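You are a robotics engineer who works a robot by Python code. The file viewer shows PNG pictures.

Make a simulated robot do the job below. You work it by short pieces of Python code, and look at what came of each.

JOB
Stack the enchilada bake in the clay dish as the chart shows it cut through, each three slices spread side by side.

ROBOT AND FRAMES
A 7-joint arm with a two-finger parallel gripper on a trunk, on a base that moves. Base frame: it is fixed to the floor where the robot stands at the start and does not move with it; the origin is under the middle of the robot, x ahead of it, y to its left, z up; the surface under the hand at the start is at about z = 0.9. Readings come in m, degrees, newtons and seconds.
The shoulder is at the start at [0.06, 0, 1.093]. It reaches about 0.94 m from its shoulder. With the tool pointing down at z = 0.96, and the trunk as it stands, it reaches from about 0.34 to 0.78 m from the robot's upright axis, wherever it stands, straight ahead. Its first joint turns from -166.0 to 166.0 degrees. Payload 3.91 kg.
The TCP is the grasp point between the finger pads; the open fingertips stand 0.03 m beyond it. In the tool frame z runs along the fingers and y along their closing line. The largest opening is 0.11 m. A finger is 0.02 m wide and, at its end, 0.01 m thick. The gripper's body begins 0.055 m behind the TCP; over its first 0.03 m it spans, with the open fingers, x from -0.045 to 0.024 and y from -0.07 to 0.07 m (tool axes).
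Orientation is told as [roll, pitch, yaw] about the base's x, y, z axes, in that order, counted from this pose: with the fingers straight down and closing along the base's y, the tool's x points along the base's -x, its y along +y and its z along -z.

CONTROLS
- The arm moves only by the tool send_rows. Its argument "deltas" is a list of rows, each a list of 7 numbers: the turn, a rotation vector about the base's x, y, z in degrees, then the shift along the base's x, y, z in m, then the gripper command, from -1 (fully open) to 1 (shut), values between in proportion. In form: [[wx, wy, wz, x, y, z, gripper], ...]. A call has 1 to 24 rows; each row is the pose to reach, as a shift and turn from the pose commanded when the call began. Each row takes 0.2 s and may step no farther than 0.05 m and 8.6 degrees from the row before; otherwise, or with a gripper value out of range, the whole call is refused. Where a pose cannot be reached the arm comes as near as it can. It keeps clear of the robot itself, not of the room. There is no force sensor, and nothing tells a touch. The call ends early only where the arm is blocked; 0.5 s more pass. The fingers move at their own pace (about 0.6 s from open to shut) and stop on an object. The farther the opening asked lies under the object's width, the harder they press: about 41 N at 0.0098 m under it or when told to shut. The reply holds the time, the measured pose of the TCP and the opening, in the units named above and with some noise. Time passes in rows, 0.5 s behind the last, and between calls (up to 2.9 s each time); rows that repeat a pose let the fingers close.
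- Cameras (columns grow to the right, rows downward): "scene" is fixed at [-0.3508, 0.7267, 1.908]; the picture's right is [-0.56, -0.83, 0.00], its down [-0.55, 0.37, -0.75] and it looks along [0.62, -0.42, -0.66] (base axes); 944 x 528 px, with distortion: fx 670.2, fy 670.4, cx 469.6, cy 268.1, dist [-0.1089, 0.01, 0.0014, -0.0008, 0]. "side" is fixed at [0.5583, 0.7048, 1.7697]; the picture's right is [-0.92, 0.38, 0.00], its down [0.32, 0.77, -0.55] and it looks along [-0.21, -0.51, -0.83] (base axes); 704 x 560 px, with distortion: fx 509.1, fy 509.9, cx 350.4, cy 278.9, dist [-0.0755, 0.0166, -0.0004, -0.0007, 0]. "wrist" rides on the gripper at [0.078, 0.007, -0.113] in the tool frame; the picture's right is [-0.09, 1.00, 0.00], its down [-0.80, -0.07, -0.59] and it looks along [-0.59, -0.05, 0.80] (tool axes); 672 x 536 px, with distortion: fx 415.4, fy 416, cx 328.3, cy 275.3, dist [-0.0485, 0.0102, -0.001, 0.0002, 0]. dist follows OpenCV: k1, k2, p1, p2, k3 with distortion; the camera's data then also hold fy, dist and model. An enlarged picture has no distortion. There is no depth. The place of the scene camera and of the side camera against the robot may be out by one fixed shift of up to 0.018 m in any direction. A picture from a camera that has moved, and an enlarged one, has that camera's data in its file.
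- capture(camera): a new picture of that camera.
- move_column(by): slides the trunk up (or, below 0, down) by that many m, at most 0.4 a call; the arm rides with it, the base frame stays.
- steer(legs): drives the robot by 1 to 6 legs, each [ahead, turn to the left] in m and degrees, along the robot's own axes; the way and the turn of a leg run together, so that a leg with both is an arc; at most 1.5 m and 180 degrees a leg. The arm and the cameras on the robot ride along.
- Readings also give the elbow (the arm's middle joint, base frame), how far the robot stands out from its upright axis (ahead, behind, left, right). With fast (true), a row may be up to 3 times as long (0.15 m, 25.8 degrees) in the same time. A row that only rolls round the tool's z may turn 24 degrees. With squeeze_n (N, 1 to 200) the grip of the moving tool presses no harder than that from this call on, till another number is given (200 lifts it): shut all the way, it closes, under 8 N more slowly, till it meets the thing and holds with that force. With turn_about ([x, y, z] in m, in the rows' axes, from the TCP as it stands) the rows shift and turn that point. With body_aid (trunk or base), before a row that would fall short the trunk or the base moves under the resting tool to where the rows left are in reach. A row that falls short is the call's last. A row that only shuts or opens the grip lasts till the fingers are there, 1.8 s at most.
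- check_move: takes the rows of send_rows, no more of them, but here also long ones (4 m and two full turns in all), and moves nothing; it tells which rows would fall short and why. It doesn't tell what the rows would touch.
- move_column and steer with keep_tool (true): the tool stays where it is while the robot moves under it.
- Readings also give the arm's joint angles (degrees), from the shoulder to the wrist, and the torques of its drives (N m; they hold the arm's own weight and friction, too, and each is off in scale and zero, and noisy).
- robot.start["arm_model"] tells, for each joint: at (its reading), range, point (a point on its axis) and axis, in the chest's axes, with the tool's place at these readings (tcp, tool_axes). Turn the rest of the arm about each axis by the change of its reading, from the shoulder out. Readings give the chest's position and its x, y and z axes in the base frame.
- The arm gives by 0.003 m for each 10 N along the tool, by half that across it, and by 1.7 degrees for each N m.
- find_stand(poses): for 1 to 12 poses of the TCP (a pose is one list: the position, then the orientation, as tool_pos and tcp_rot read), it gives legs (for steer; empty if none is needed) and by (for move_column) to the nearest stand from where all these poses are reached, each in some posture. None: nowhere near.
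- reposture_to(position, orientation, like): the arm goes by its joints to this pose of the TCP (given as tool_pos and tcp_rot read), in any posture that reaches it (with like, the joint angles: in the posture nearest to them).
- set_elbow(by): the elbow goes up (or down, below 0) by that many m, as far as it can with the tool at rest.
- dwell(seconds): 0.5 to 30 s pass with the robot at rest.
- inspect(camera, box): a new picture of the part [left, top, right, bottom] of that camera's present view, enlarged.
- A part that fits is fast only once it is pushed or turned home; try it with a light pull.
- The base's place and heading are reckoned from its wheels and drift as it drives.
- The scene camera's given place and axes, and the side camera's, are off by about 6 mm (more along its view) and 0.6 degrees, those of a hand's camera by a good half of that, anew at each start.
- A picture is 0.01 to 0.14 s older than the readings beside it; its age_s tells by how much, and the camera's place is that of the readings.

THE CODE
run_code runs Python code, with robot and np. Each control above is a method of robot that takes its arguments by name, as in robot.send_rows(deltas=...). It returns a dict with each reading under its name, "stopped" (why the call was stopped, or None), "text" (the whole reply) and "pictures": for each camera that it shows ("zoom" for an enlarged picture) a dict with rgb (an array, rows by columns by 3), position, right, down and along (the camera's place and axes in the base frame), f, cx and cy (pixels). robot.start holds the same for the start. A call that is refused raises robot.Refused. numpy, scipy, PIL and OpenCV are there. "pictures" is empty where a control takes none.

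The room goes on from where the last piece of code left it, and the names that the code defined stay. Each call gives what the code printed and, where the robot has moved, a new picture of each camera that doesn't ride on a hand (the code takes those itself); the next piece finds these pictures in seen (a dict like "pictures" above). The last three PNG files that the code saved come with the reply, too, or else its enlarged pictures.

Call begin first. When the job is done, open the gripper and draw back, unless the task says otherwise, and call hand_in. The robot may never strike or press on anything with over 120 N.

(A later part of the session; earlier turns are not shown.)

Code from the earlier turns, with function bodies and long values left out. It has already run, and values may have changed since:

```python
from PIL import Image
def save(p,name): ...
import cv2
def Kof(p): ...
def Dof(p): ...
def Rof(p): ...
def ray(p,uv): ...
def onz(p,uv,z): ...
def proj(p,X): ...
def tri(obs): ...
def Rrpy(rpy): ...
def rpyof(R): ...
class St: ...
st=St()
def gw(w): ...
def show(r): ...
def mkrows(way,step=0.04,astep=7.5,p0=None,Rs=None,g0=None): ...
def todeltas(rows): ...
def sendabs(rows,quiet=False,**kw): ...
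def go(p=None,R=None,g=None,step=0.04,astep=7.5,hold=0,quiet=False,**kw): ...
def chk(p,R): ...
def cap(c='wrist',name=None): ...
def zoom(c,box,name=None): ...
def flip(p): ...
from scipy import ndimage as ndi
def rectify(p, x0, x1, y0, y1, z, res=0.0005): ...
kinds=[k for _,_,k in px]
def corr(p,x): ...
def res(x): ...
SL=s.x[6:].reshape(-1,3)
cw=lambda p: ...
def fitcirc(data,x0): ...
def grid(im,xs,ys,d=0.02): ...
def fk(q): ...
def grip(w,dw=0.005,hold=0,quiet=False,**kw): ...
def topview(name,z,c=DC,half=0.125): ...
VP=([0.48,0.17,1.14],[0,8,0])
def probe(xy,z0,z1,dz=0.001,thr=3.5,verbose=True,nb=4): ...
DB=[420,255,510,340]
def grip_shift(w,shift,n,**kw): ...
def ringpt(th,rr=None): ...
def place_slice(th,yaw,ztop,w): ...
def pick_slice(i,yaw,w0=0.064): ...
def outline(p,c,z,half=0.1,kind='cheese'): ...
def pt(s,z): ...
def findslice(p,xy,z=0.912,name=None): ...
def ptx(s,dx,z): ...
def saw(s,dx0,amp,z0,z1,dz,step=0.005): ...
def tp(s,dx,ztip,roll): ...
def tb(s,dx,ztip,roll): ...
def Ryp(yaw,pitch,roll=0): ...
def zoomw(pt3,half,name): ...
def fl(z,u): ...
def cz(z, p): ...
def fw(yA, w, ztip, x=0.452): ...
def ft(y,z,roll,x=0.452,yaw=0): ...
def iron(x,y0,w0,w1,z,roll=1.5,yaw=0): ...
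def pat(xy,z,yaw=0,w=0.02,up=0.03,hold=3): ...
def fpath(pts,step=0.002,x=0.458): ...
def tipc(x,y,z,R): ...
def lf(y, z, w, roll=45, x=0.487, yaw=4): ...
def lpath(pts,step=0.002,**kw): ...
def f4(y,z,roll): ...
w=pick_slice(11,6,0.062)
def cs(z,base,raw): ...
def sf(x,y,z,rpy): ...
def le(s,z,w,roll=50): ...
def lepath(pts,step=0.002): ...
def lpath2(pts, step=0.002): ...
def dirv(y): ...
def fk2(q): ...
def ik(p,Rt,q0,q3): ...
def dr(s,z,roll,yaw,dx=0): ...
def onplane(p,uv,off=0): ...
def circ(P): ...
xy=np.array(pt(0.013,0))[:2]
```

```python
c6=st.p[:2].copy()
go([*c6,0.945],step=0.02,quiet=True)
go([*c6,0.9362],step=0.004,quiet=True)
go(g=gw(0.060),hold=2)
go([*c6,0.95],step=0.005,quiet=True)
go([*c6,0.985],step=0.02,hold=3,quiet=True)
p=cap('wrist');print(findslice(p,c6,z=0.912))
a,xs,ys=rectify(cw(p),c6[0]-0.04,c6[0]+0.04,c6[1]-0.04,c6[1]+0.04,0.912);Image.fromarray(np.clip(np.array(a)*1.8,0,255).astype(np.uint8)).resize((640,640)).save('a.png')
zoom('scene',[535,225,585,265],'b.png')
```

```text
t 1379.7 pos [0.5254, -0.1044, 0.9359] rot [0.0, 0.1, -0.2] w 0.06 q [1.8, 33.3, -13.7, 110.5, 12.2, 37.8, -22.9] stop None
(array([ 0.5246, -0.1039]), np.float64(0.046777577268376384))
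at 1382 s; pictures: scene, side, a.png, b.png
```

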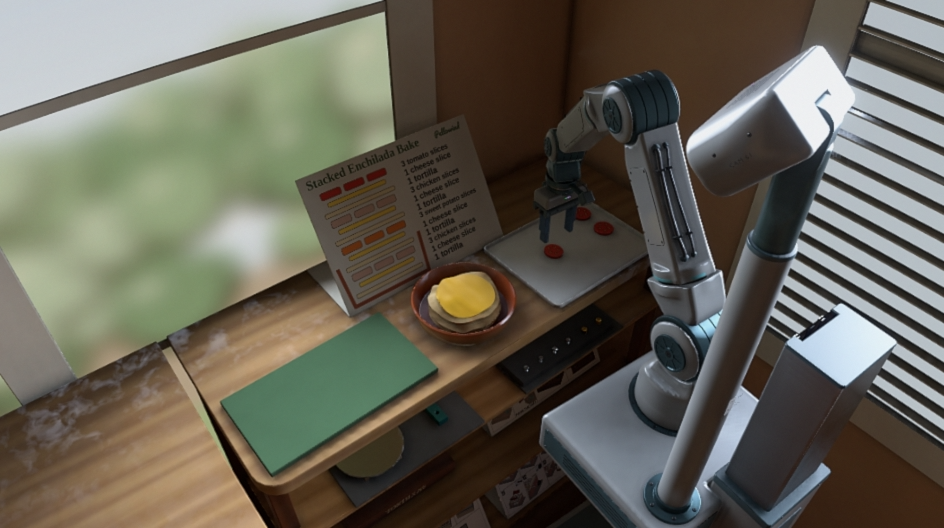

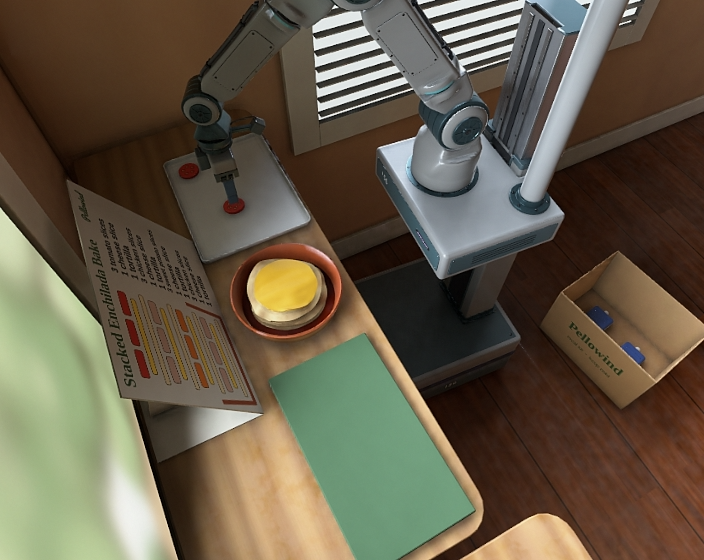

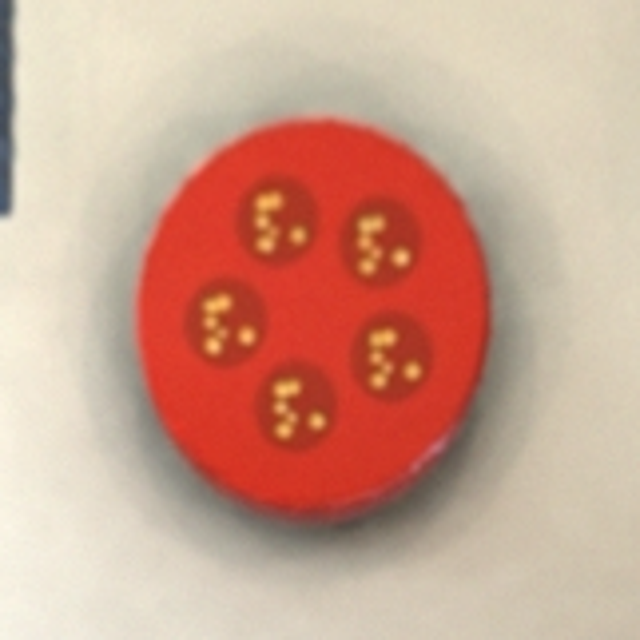

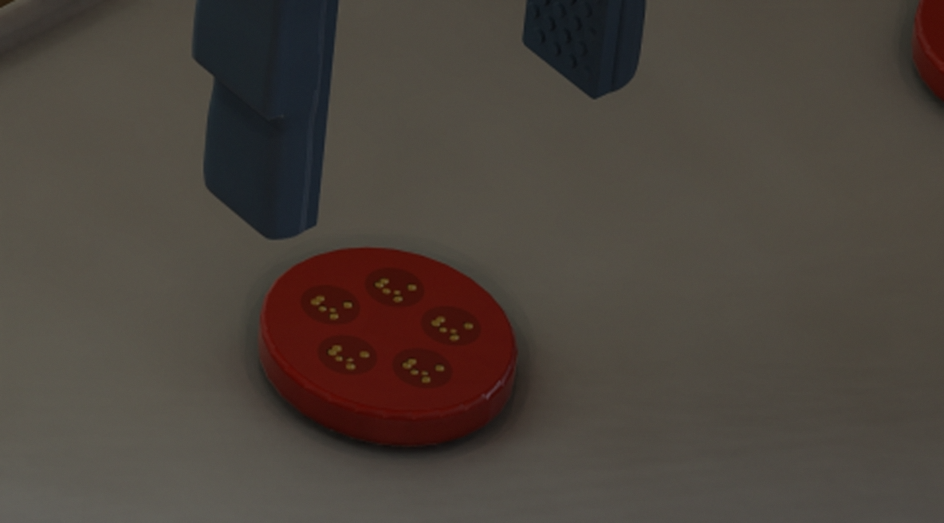

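```python
p=cap('wrist','w0.png')
c,d=findslice(p,SL[6][:2],name='t6.png');print(c,d)
cap('side','s0.png')
print(kinds)
```

```text
[ 0.5246 -0.1039] 0.04678012898136945
['ch', 'sp', 'ch', 'ch', 'to', 'sp', 'to', 'ch', 'to', 'sp', 'ch', 'ch']
at 1382 s; pictures: w0.png, t6.png, s0.png
```

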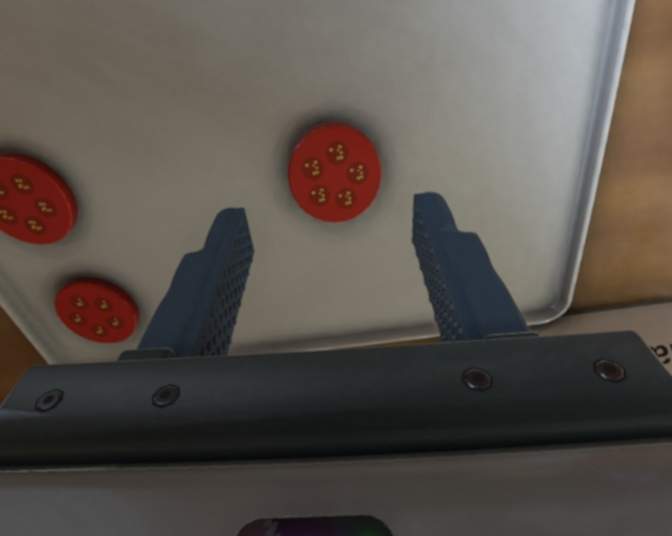

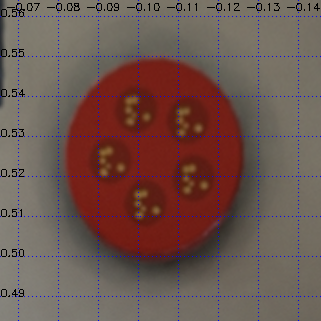

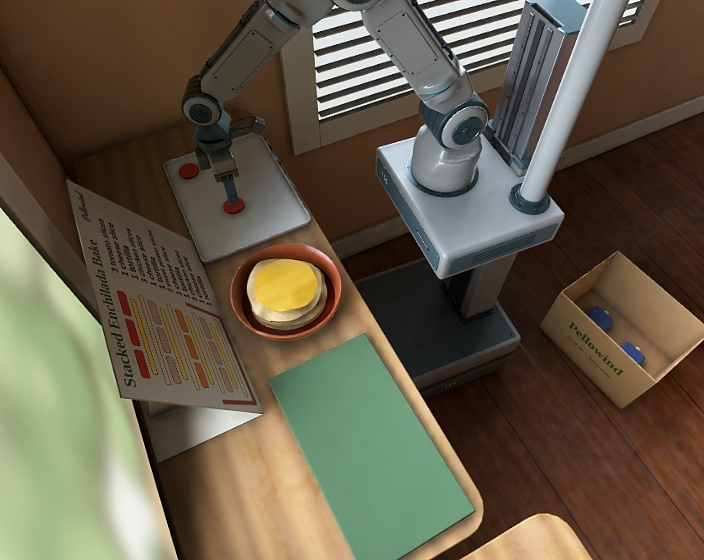

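```python
def slice_ext(p,xy,z=0.912,name=None):
    a,xs,ys=rectify(cw(p),xy[0]-0.04,xy[0]+0.04,xy[1]-0.04,xy[1]+0.04,z,res=0.00025)
    im=cv2.GaussianBlur(a,(0,0),1.0).astype(float)
    f=(im[...,0]-im[...,2])/(im.sum(2)+1)
    I,J=np.mgrid[:f.shape[0],:f.shape[1]];rr=np.hypot(I-160,J-160)*0.00025
    fi=np.median(f[rr<0.016]);fo=np.median(f[(rr>0.03)&(rr<0.036)])
    m=f>(fi+fo)/2
    m=ndi.binary_fill_holes(ndi.binary_closing(m,iterations=2));m=ndi.binary_opening(m,iterations=3);lab,n=ndi.label(m)
    mm=lab==lab[160,160];i,j=np.nonzero(mm)
    X=xs[i];Y=ys[j]
    if name: save(grid(a,xs,ys,0.01),name)
    return np.array([X.mean(),Y.mean()]),4*X.std(),4*Y.std()
print(slice_ext(p,SL[6][:2]))
s=SL[4][:2]
go([st.p[0],st.p[1],1.01],quiet=True)
go([*s,1.01],[0,0,0],g=gw(0.064),quiet=True)
go([*s,0.985],step=0.02,hold=1)
p=cap('wrist','w0.png');e4=slice_ext(p,s,name='t4.png');print(e4)
```

```text
(array([ 0.5246, -0.1039]), np.float64(0.049636189423410075), np.float64(0.04412290438841055))
t 1384.6 pos [0.5225, -0.2604, 0.9841] rot [0.0, 0.1, -0.2] w 0.0641 q [17.1, 35.1, -16.8, 97.2, 12.5, 49.8, -39.0] stop None
(array([ 0.523 , -0.2577]), np.float64(0.05031410219476818), np.float64(0.04882279203321967))
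at 1385 s; pictures: scene, side, w0.png, t4.png
```

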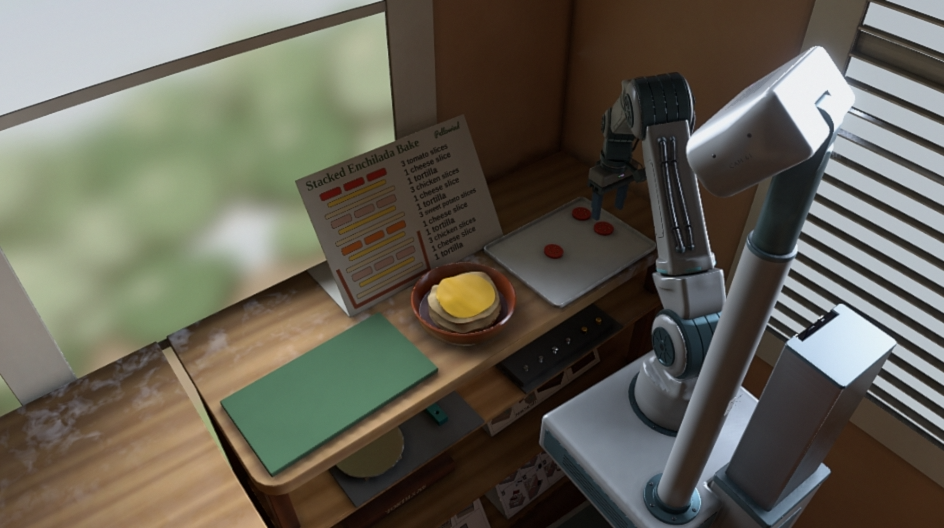

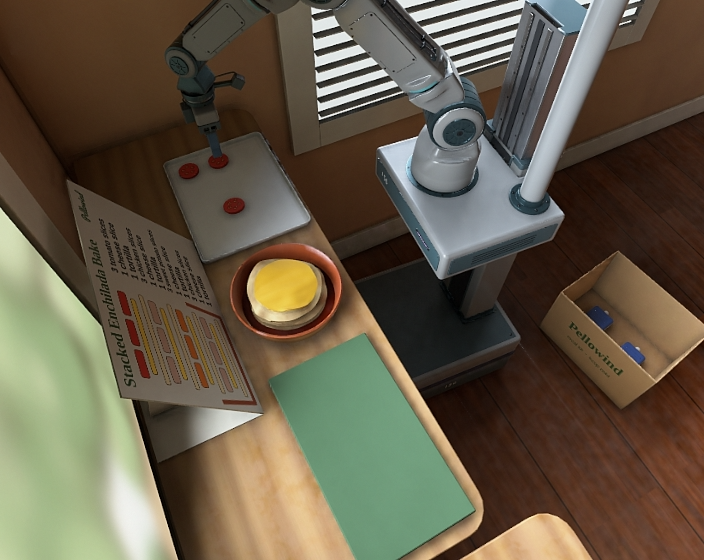

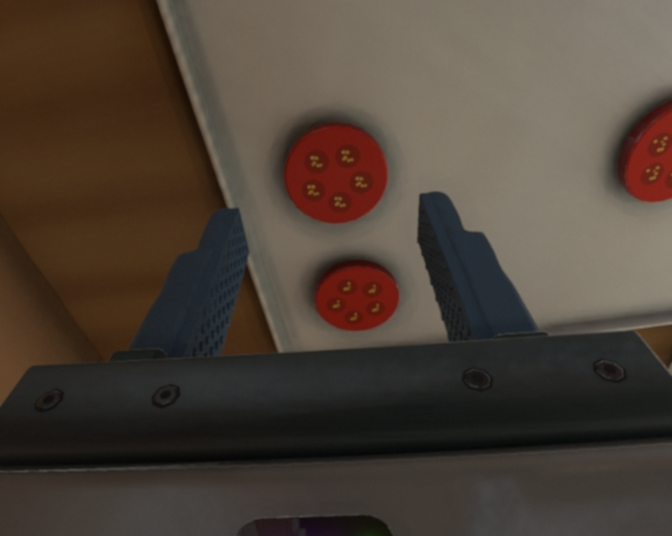

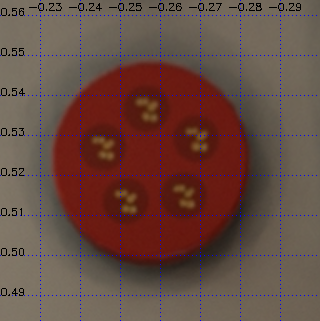

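```python
c=e4[0]
go([*c,0.95],g=gw(0.062),step=0.015,quiet=True)
go([*c,0.9358],step=0.005,hold=1)
r=grip(0.053,dw=0.004,squeeze_n=2)
r=go(g=gw(0.0495),hold=1)
r=go(g=gw(0.046),hold=2)
p=cap('wrist','w0.png')
go([*c,0.943],step=0.003,hold=1)
p=cap('wrist','w1.png')
zoom('scene',[570,190,640,250],'z0.png')
```

```text
t 1387.3 pos [0.5222, -0.2589, 0.9359] rot [-0.1, 0.1, -0.3] w 0.0616 q [18.0, 39.2, -15.3, 99.1, 13.8, 43.6, -39.9] stop None
t 1388.0 pos [0.5223, -0.2589, 0.9357] rot [-0.1, 0.1, -0.3] w 0.0517 q [18.0, 39.2, -15.3, 99.1, 13.8, 43.6, -39.9] stop None
  tq [-1.28, -18.04, -1.58, -6.48, -0.04, 0.15, 0.11]
t 1388.6 pos [0.5224, -0.2588, 0.9356] rot [-0.1, 0.1, -0.3] w 0.0486 q [18.0, 39.2, -15.3, 99.1, 13.9, 43.6, -39.9] stop None
t 1390.2 pos [0.5225, -0.2589, 0.9355] rot [-0.1, 0.1, -0.3] w 0.0463 q [18.0, 39.3, -15.3, 99.0, 13.9, 43.6, -39.9] stop None
t 1391.2 pos [0.5245, -0.2574, 0.9436] rot [-0.1, 0.1, -0.3] w 0.0463 q [17.7, 38.5, -15.5, 98.8, 13.6, 44.5, -39.5] stop None
at 1391 s; pictures: scene, side, w0.png, w1.png, z0.png
```

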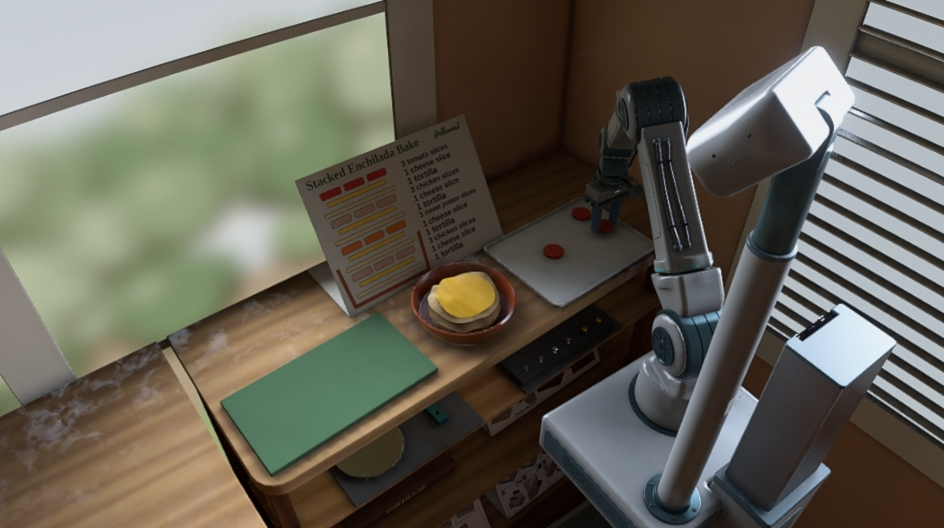

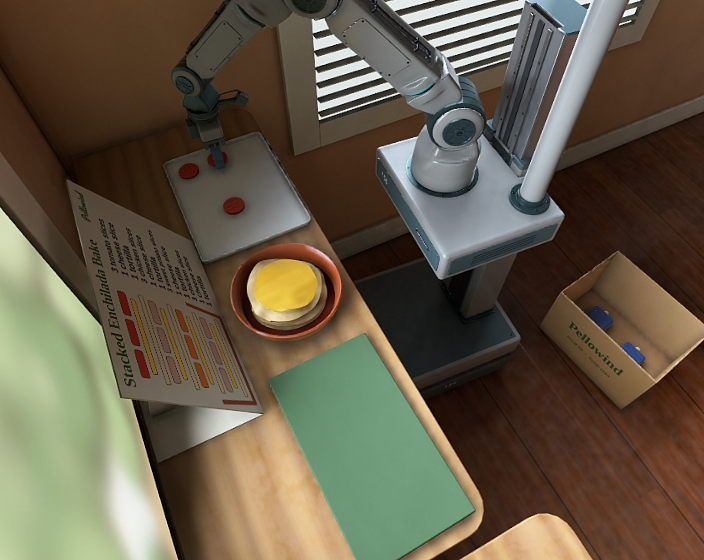

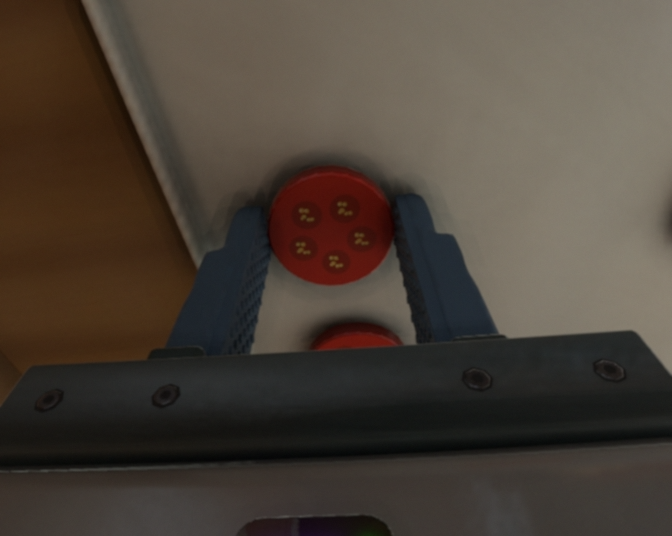

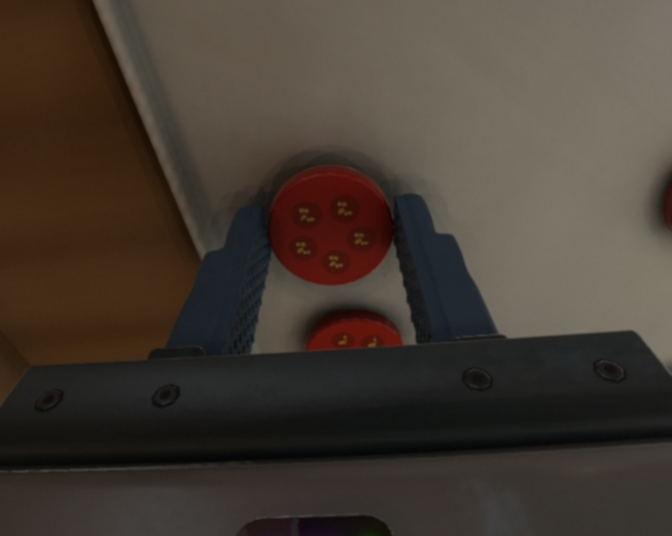

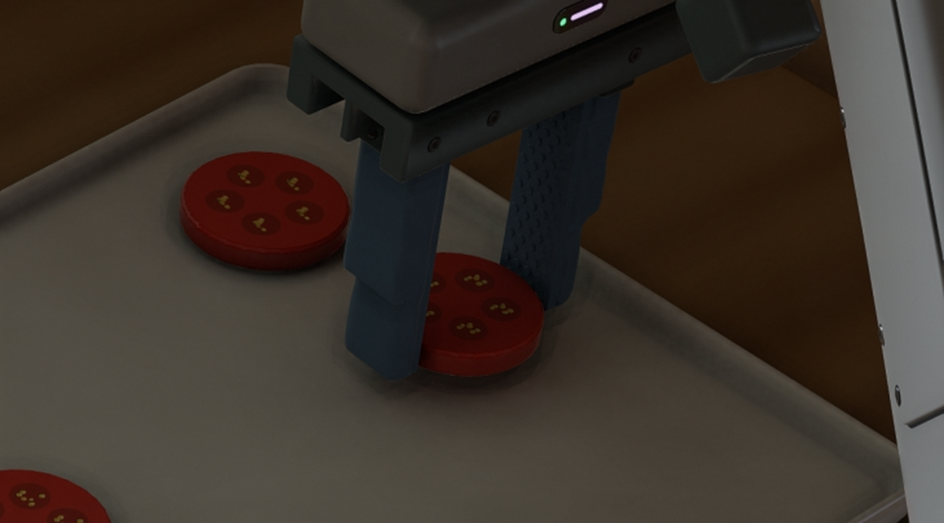

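```python
robot.dwell(seconds=5)
p2=cap('wrist','w0.png')
def redmask(p):
    a=p['rgb'].astype(float);f=(a[...,0]-a[...,1])/(a.sum(2)+1);m=f>0.3
    m=ndi.binary_fill_holes(ndi.binary_closing(m,iterations=2));lab,n=ndi.label(m);mm=lab==lab[228,331];i,j=np.nonzero(mm)
    return round(j.mean(),2),round(i.mean(),2),mm.sum()
print(redmask(p),redmask(p2))
r=go([*c,0.96],step=0.005,hold=1)
print(redmask(cap('wrist','w1.png')))
```

```text
(np.float64(330.09), np.float64(225.6), np.int64(11557)) (np.float64(330.13), np.float64(225.61), np.int64(11557))
t 1397.3 pos [0.5252, -0.2581, 0.959] rot [-0.1, 0.0, -0.3] w 0.0463 q [17.5, 37.1, -15.8, 98.2, 13.0, 46.5, -39.1] stop None
(np.float64(336.65), np.float64(252.93), np.int64(16333))
at 1397 s; pictures: scene, side, w0.png, w1.png
```

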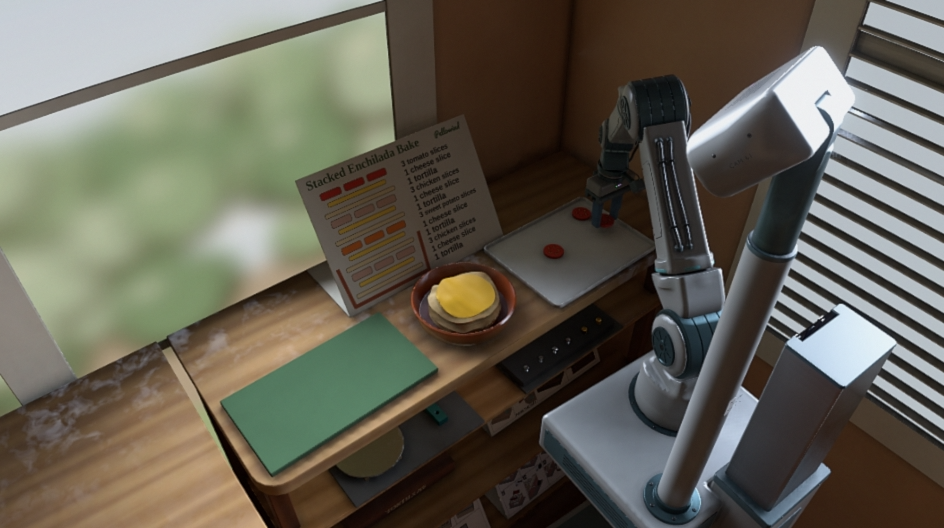

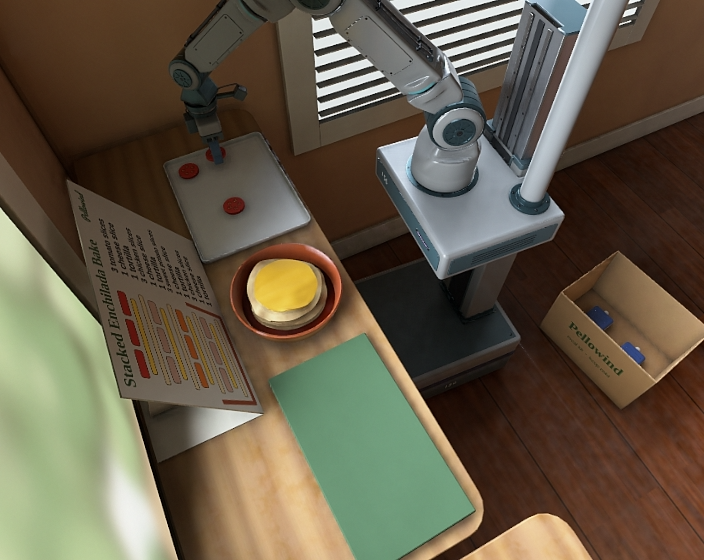

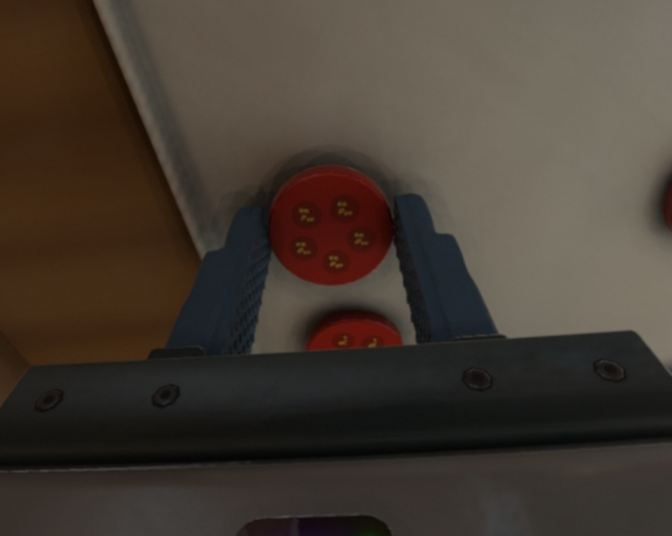

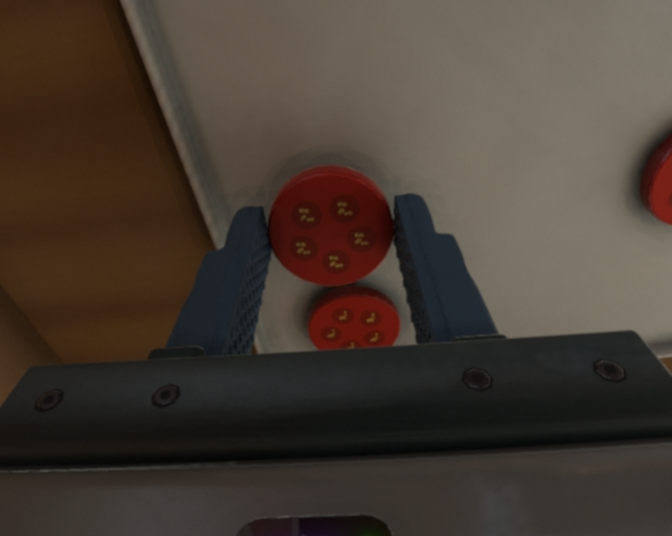

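```python
t=ringpt(66)
go([*c,1.01],step=0.012,quiet=True)
go([0.51,-0.06,1.01],step=0.02,quiet=True)
go([*t,1.01],[0,0,66],step=0.02,astep=6,hold=1)
go([*t,0.9495+0.0316+0.012],step=0.008,hold=1)
cap('wrist','w0.png');zoom('scene',DB,'z0.png');zoom('side',[230,220,345,340],'z1.png')
```

```text
t 1404.3 pos [0.5005, 0.1917, 1.0082] rot [-0.1, -0.2, 66.1] w 0.0463 q [-21.5, 25.7, 2.6, 107.2, -1.4, 47.0, -41.2] stop None
t 1405.3 pos [0.502, 0.1934, 0.9922] rot [-0.1, -0.2, 66.0] w 0.0463 q [-21.5, 27.2, 2.6, 107.9, -1.6, 44.7, -41.1] stop None
at 1405 s; pictures: scene, side, w0.png, z0.png, z1.png
```

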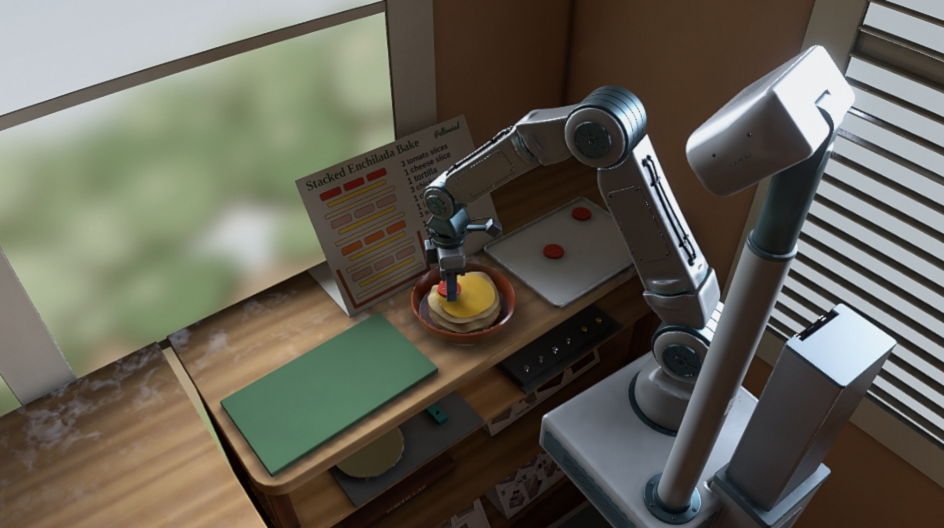

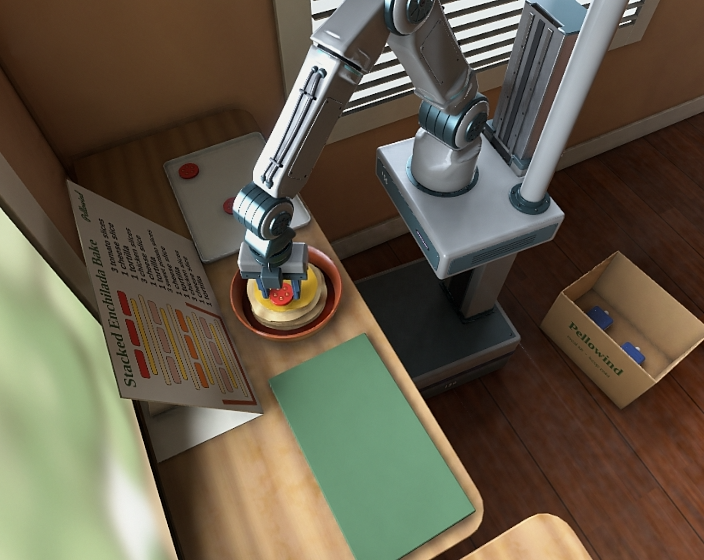

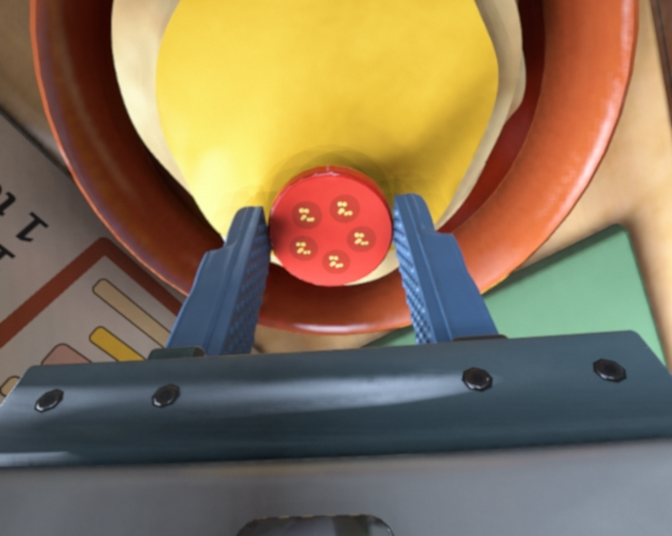

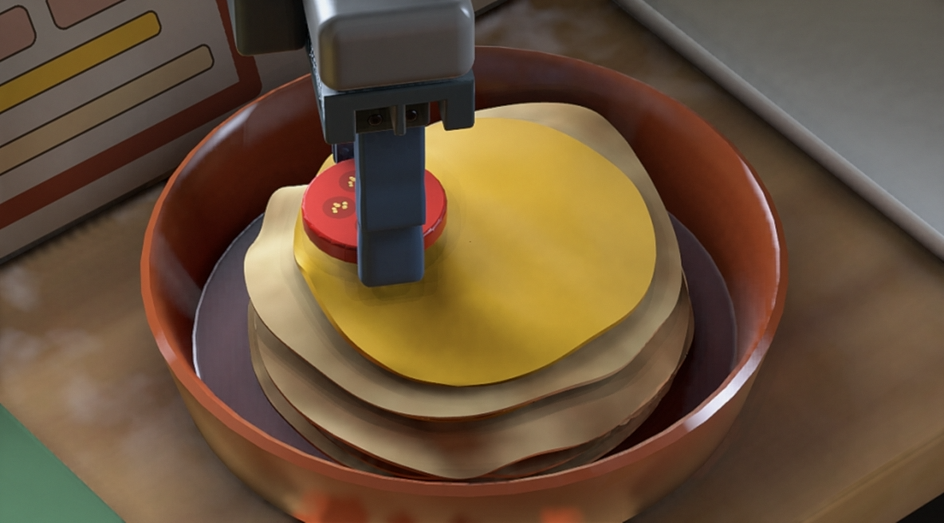

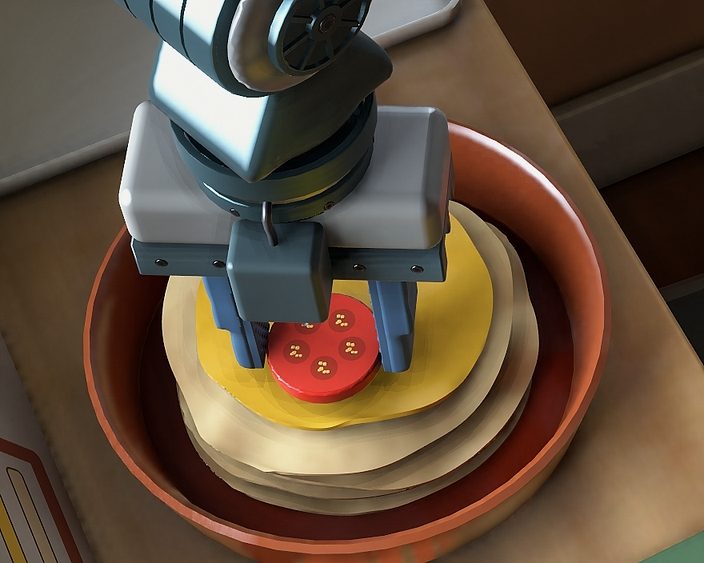

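```python
def lower_release(t,zt,wopen):
    r0=go([*t,zt+0.005],step=0.005,quiet=True)
    r=go([*t,zt],step=0.0025,hold=1);print('  tq',r0['joint torques'],r['joint torques'])
    cap('wrist','w0.png')
    go(g=gw(wopen),hold=2)
    go([*t,zt+0.015],step=0.005,quiet=True)
    go([*t,1.025],step=0.03,quiet=True)
lower_release(t,0.9495+0.0316,0.057)
cap('wrist','w1.png');zoom('scene',DB,'z0.png')
```

```text
t 1406.6 pos [0.5026, 0.1947, 0.9814] rot [0.0, -0.2, 66.0] w 0.0463 q [-21.5, 28.4, 2.6, 108.2, -1.7, 43.3, -40.9] stop None
  tq [-0.45, -15.78, 0.41, -6.34, -0.05, 0.12, 0.01] [-0.54, -15.67, 0.4, -6.43, -0.06, 0.09, 0.0]
t 1407.6 pos [0.502, 0.1935, 0.9814] rot [-0.1, -0.2, 66.0] w 0.0572 q [-21.5, 28.2, 2.6, 108.3, -1.7, 43.3, -40.9] stop None
at 1409 s; pictures: scene, side, w0.png, w1.png, z0.png
```

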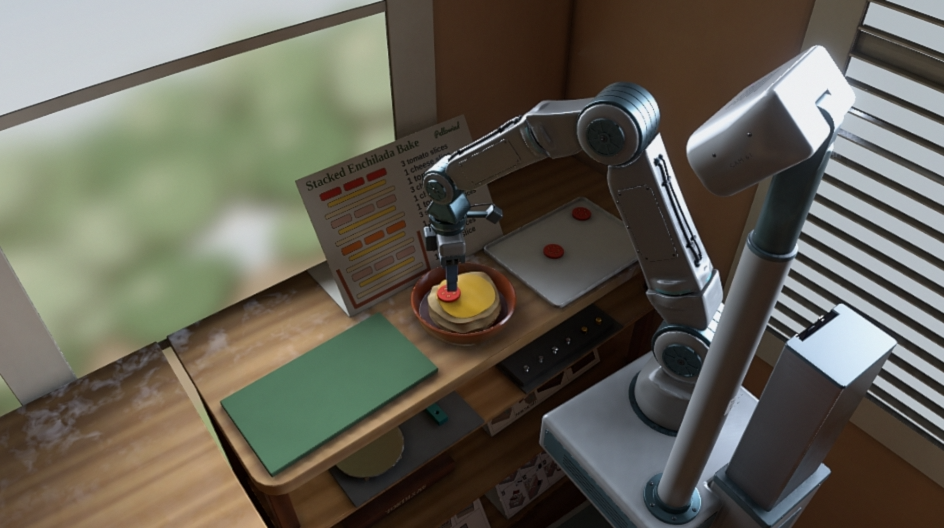

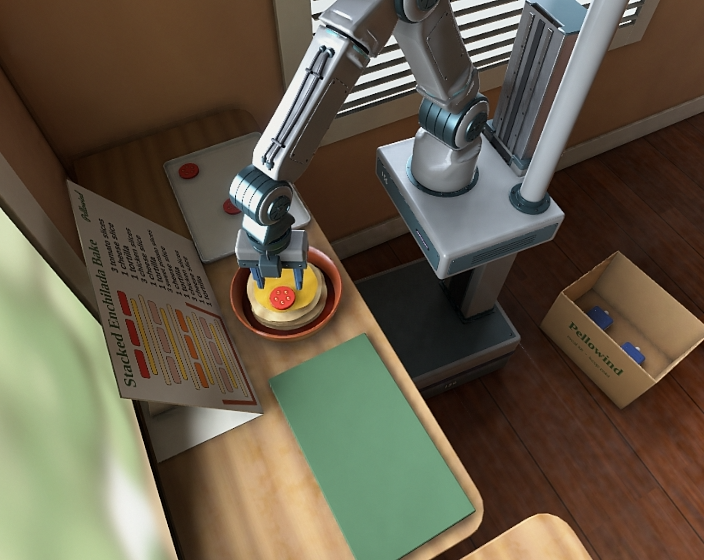

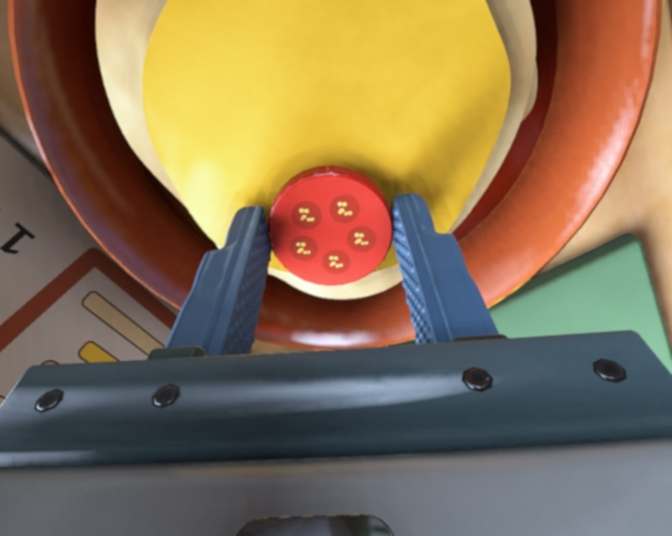

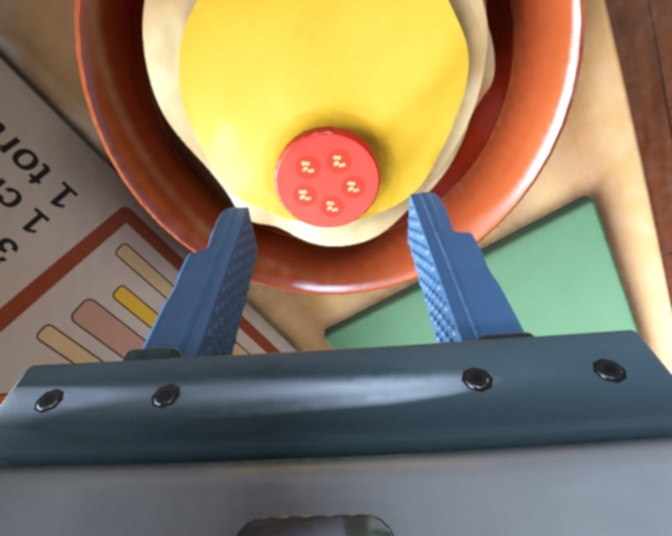

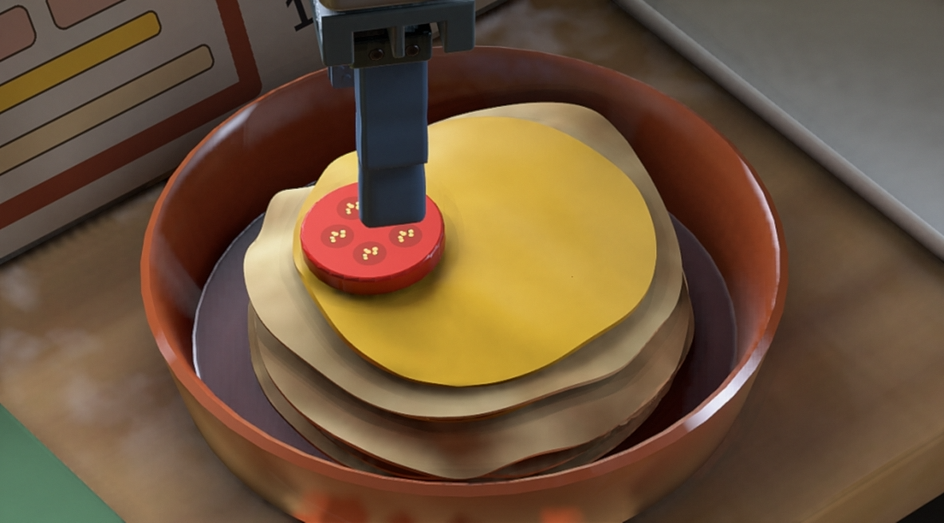

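```python
s=SL[8][:2]
go([0.52,-0.05,1.025],[0,0,0],g=gw(0.064),quiet=True)
go([*s,1.01],[0,0,0],quiet=True)
go([*s,0.985],step=0.02,hold=1)
p=cap('wrist','w0.png');e8=slice_ext(p,s,name='t8.png');print(e8)
```

```text
t 1414.1 pos [0.5979, -0.2535, 0.9838] rot [0.3, 0.0, 0.2] w 0.064 q [15.3, 43.2, -16.0, 81.6, 13.3, 57.1, -34.6] stop None
(array([ 0.5981, -0.2514]), np.float64(0.04993861413324105), np.float64(0.048577748557758156))
at 1414 s; pictures: scene, side, w0.png, t8.png
```

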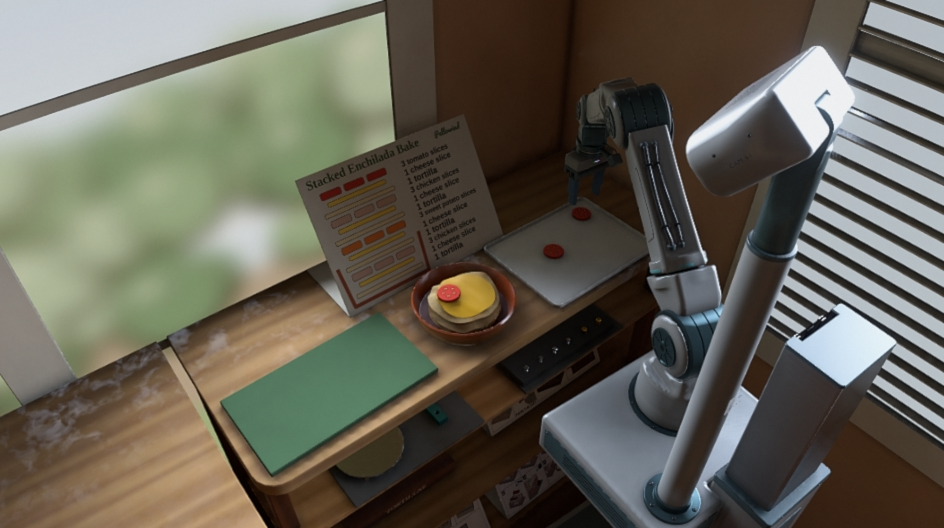

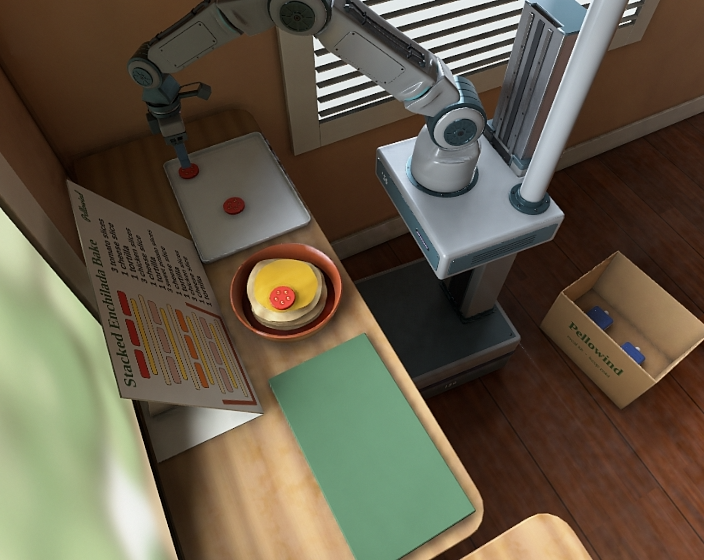

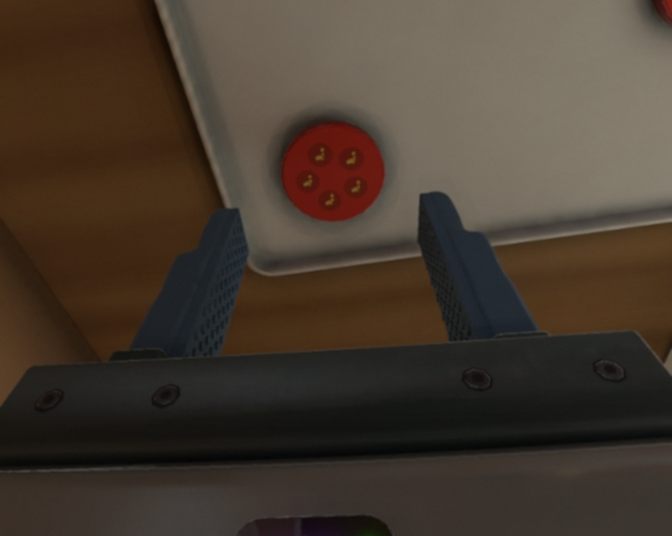

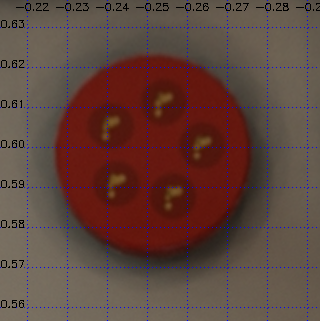

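```python
c=e8[0]
go([*c,0.95],g=gw(0.062),step=0.015,quiet=True)
go([*c,0.9358],step=0.005,hold=1)
r=grip(0.053,dw=0.004,squeeze_n=2,quiet=True)
r=go(g=gw(0.0495),hold=1)
r=go(g=gw(0.046),hold=2)
p=cap('wrist','w0.png');print(redmask(p))
go([*c,0.943],step=0.003,hold=1)
robot.dwell(seconds=2)
p=cap('wrist','w1.png');print(redmask(p))
zoom('scene',[550,180,620,240],'z0.png')
```

```text
t 1416.5 pos [0.5979, -0.2531, 0.9348] rot [0.1, 0.1, 0.2] w 0.062 q [15.6, 47.1, -14.9, 83.2, 14.0, 51.7, -34.9] stop None
t 1418.0 pos [0.5983, -0.2529, 0.9346] rot [0.1, 0.1, 0.2] w 0.0489 q [15.6, 47.1, -14.9, 83.2, 14.0, 51.7, -34.9] stop None
t 1419.3 pos [0.5981, -0.2512, 0.9337] rot [0.1, 0.1, 0.2] w 0.0453 q [15.6, 47.2, -14.9, 83.1, 14.0, 51.7, -34.9] stop None
(np.float64(329.56), np.float64(221.28), np.int64(11725))
t 1420.3 pos [0.5982, -0.2508, 0.9437] rot [0.1, 0.1, 0.2] w 0.0453 q [15.5, 46.4, -15.1, 83.2, 13.8, 52.4, -34.8] stop None
(np.float64(329.62), np.float64(221.49), np.int64(11664))
at 1422 s; pictures: scene, side, w0.png, w1.png, z0.png
```

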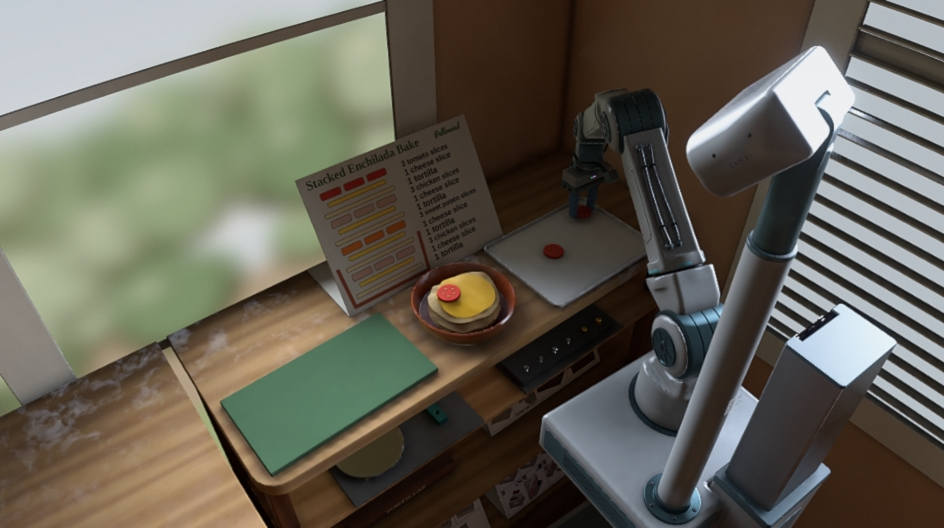

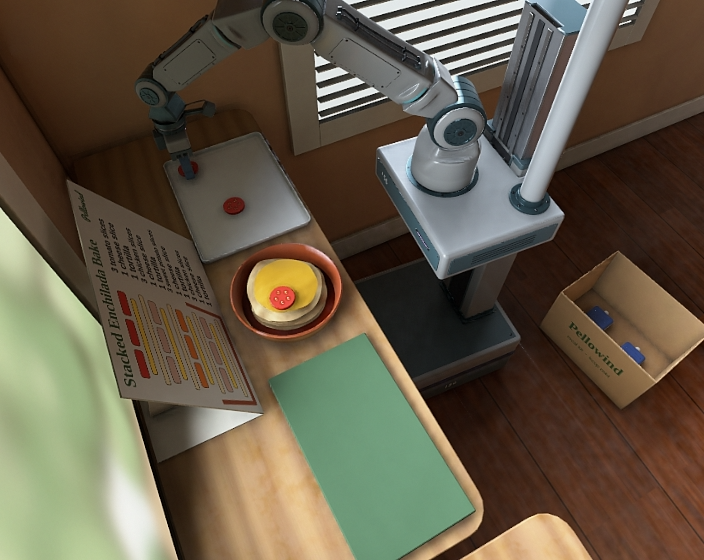

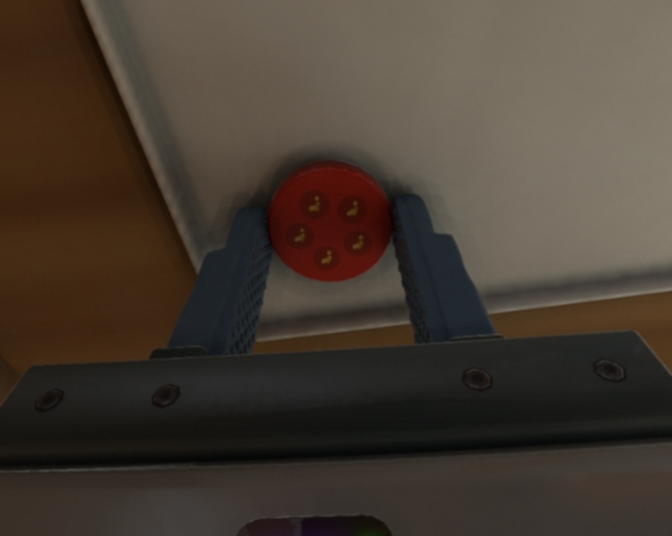

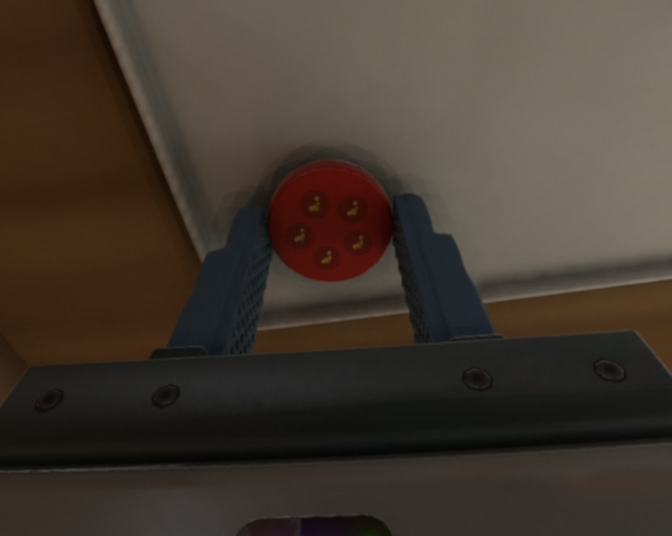

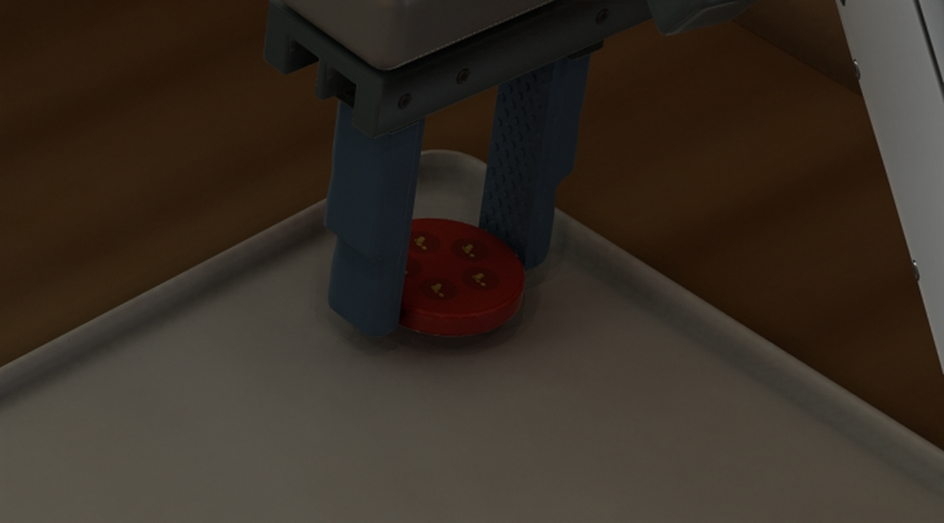

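```python
t=ringpt(-54)
go([*c,0.96],step=0.006,quiet=True)
go([*c,1.01],step=0.012,quiet=True)
go([0.52,-0.08,1.01],step=0.02,quiet=True)
go([*t,1.01],[0,0,-54],step=0.02,astep=6,hold=1)
go([*t,0.9495+0.0316+0.012],step=0.008,hold=1)
cap('wrist','w0.png');zoom('scene',DB,'z0.png');zoom('side',[230,220,345,340],'z1.png')
```

```text
t 1430.2 pos [0.5074, 0.1411, 1.0091] rot [0.0, -0.1, -54.0] w 0.0453 q [-37.5, 25.8, -24.9, 109.8, 14.2, 47.4, 59.1] stop None
t 1431.1 pos [0.5064, 0.1399, 0.9916] rot [0.0, -0.1, -54.0] w 0.0453 q [-36.9, 27.4, -24.2, 110.6, 15.2, 45.1, 58.2] stop None
at 1431 s; pictures: scene, side, w0.png, z0.png, z1.png
```

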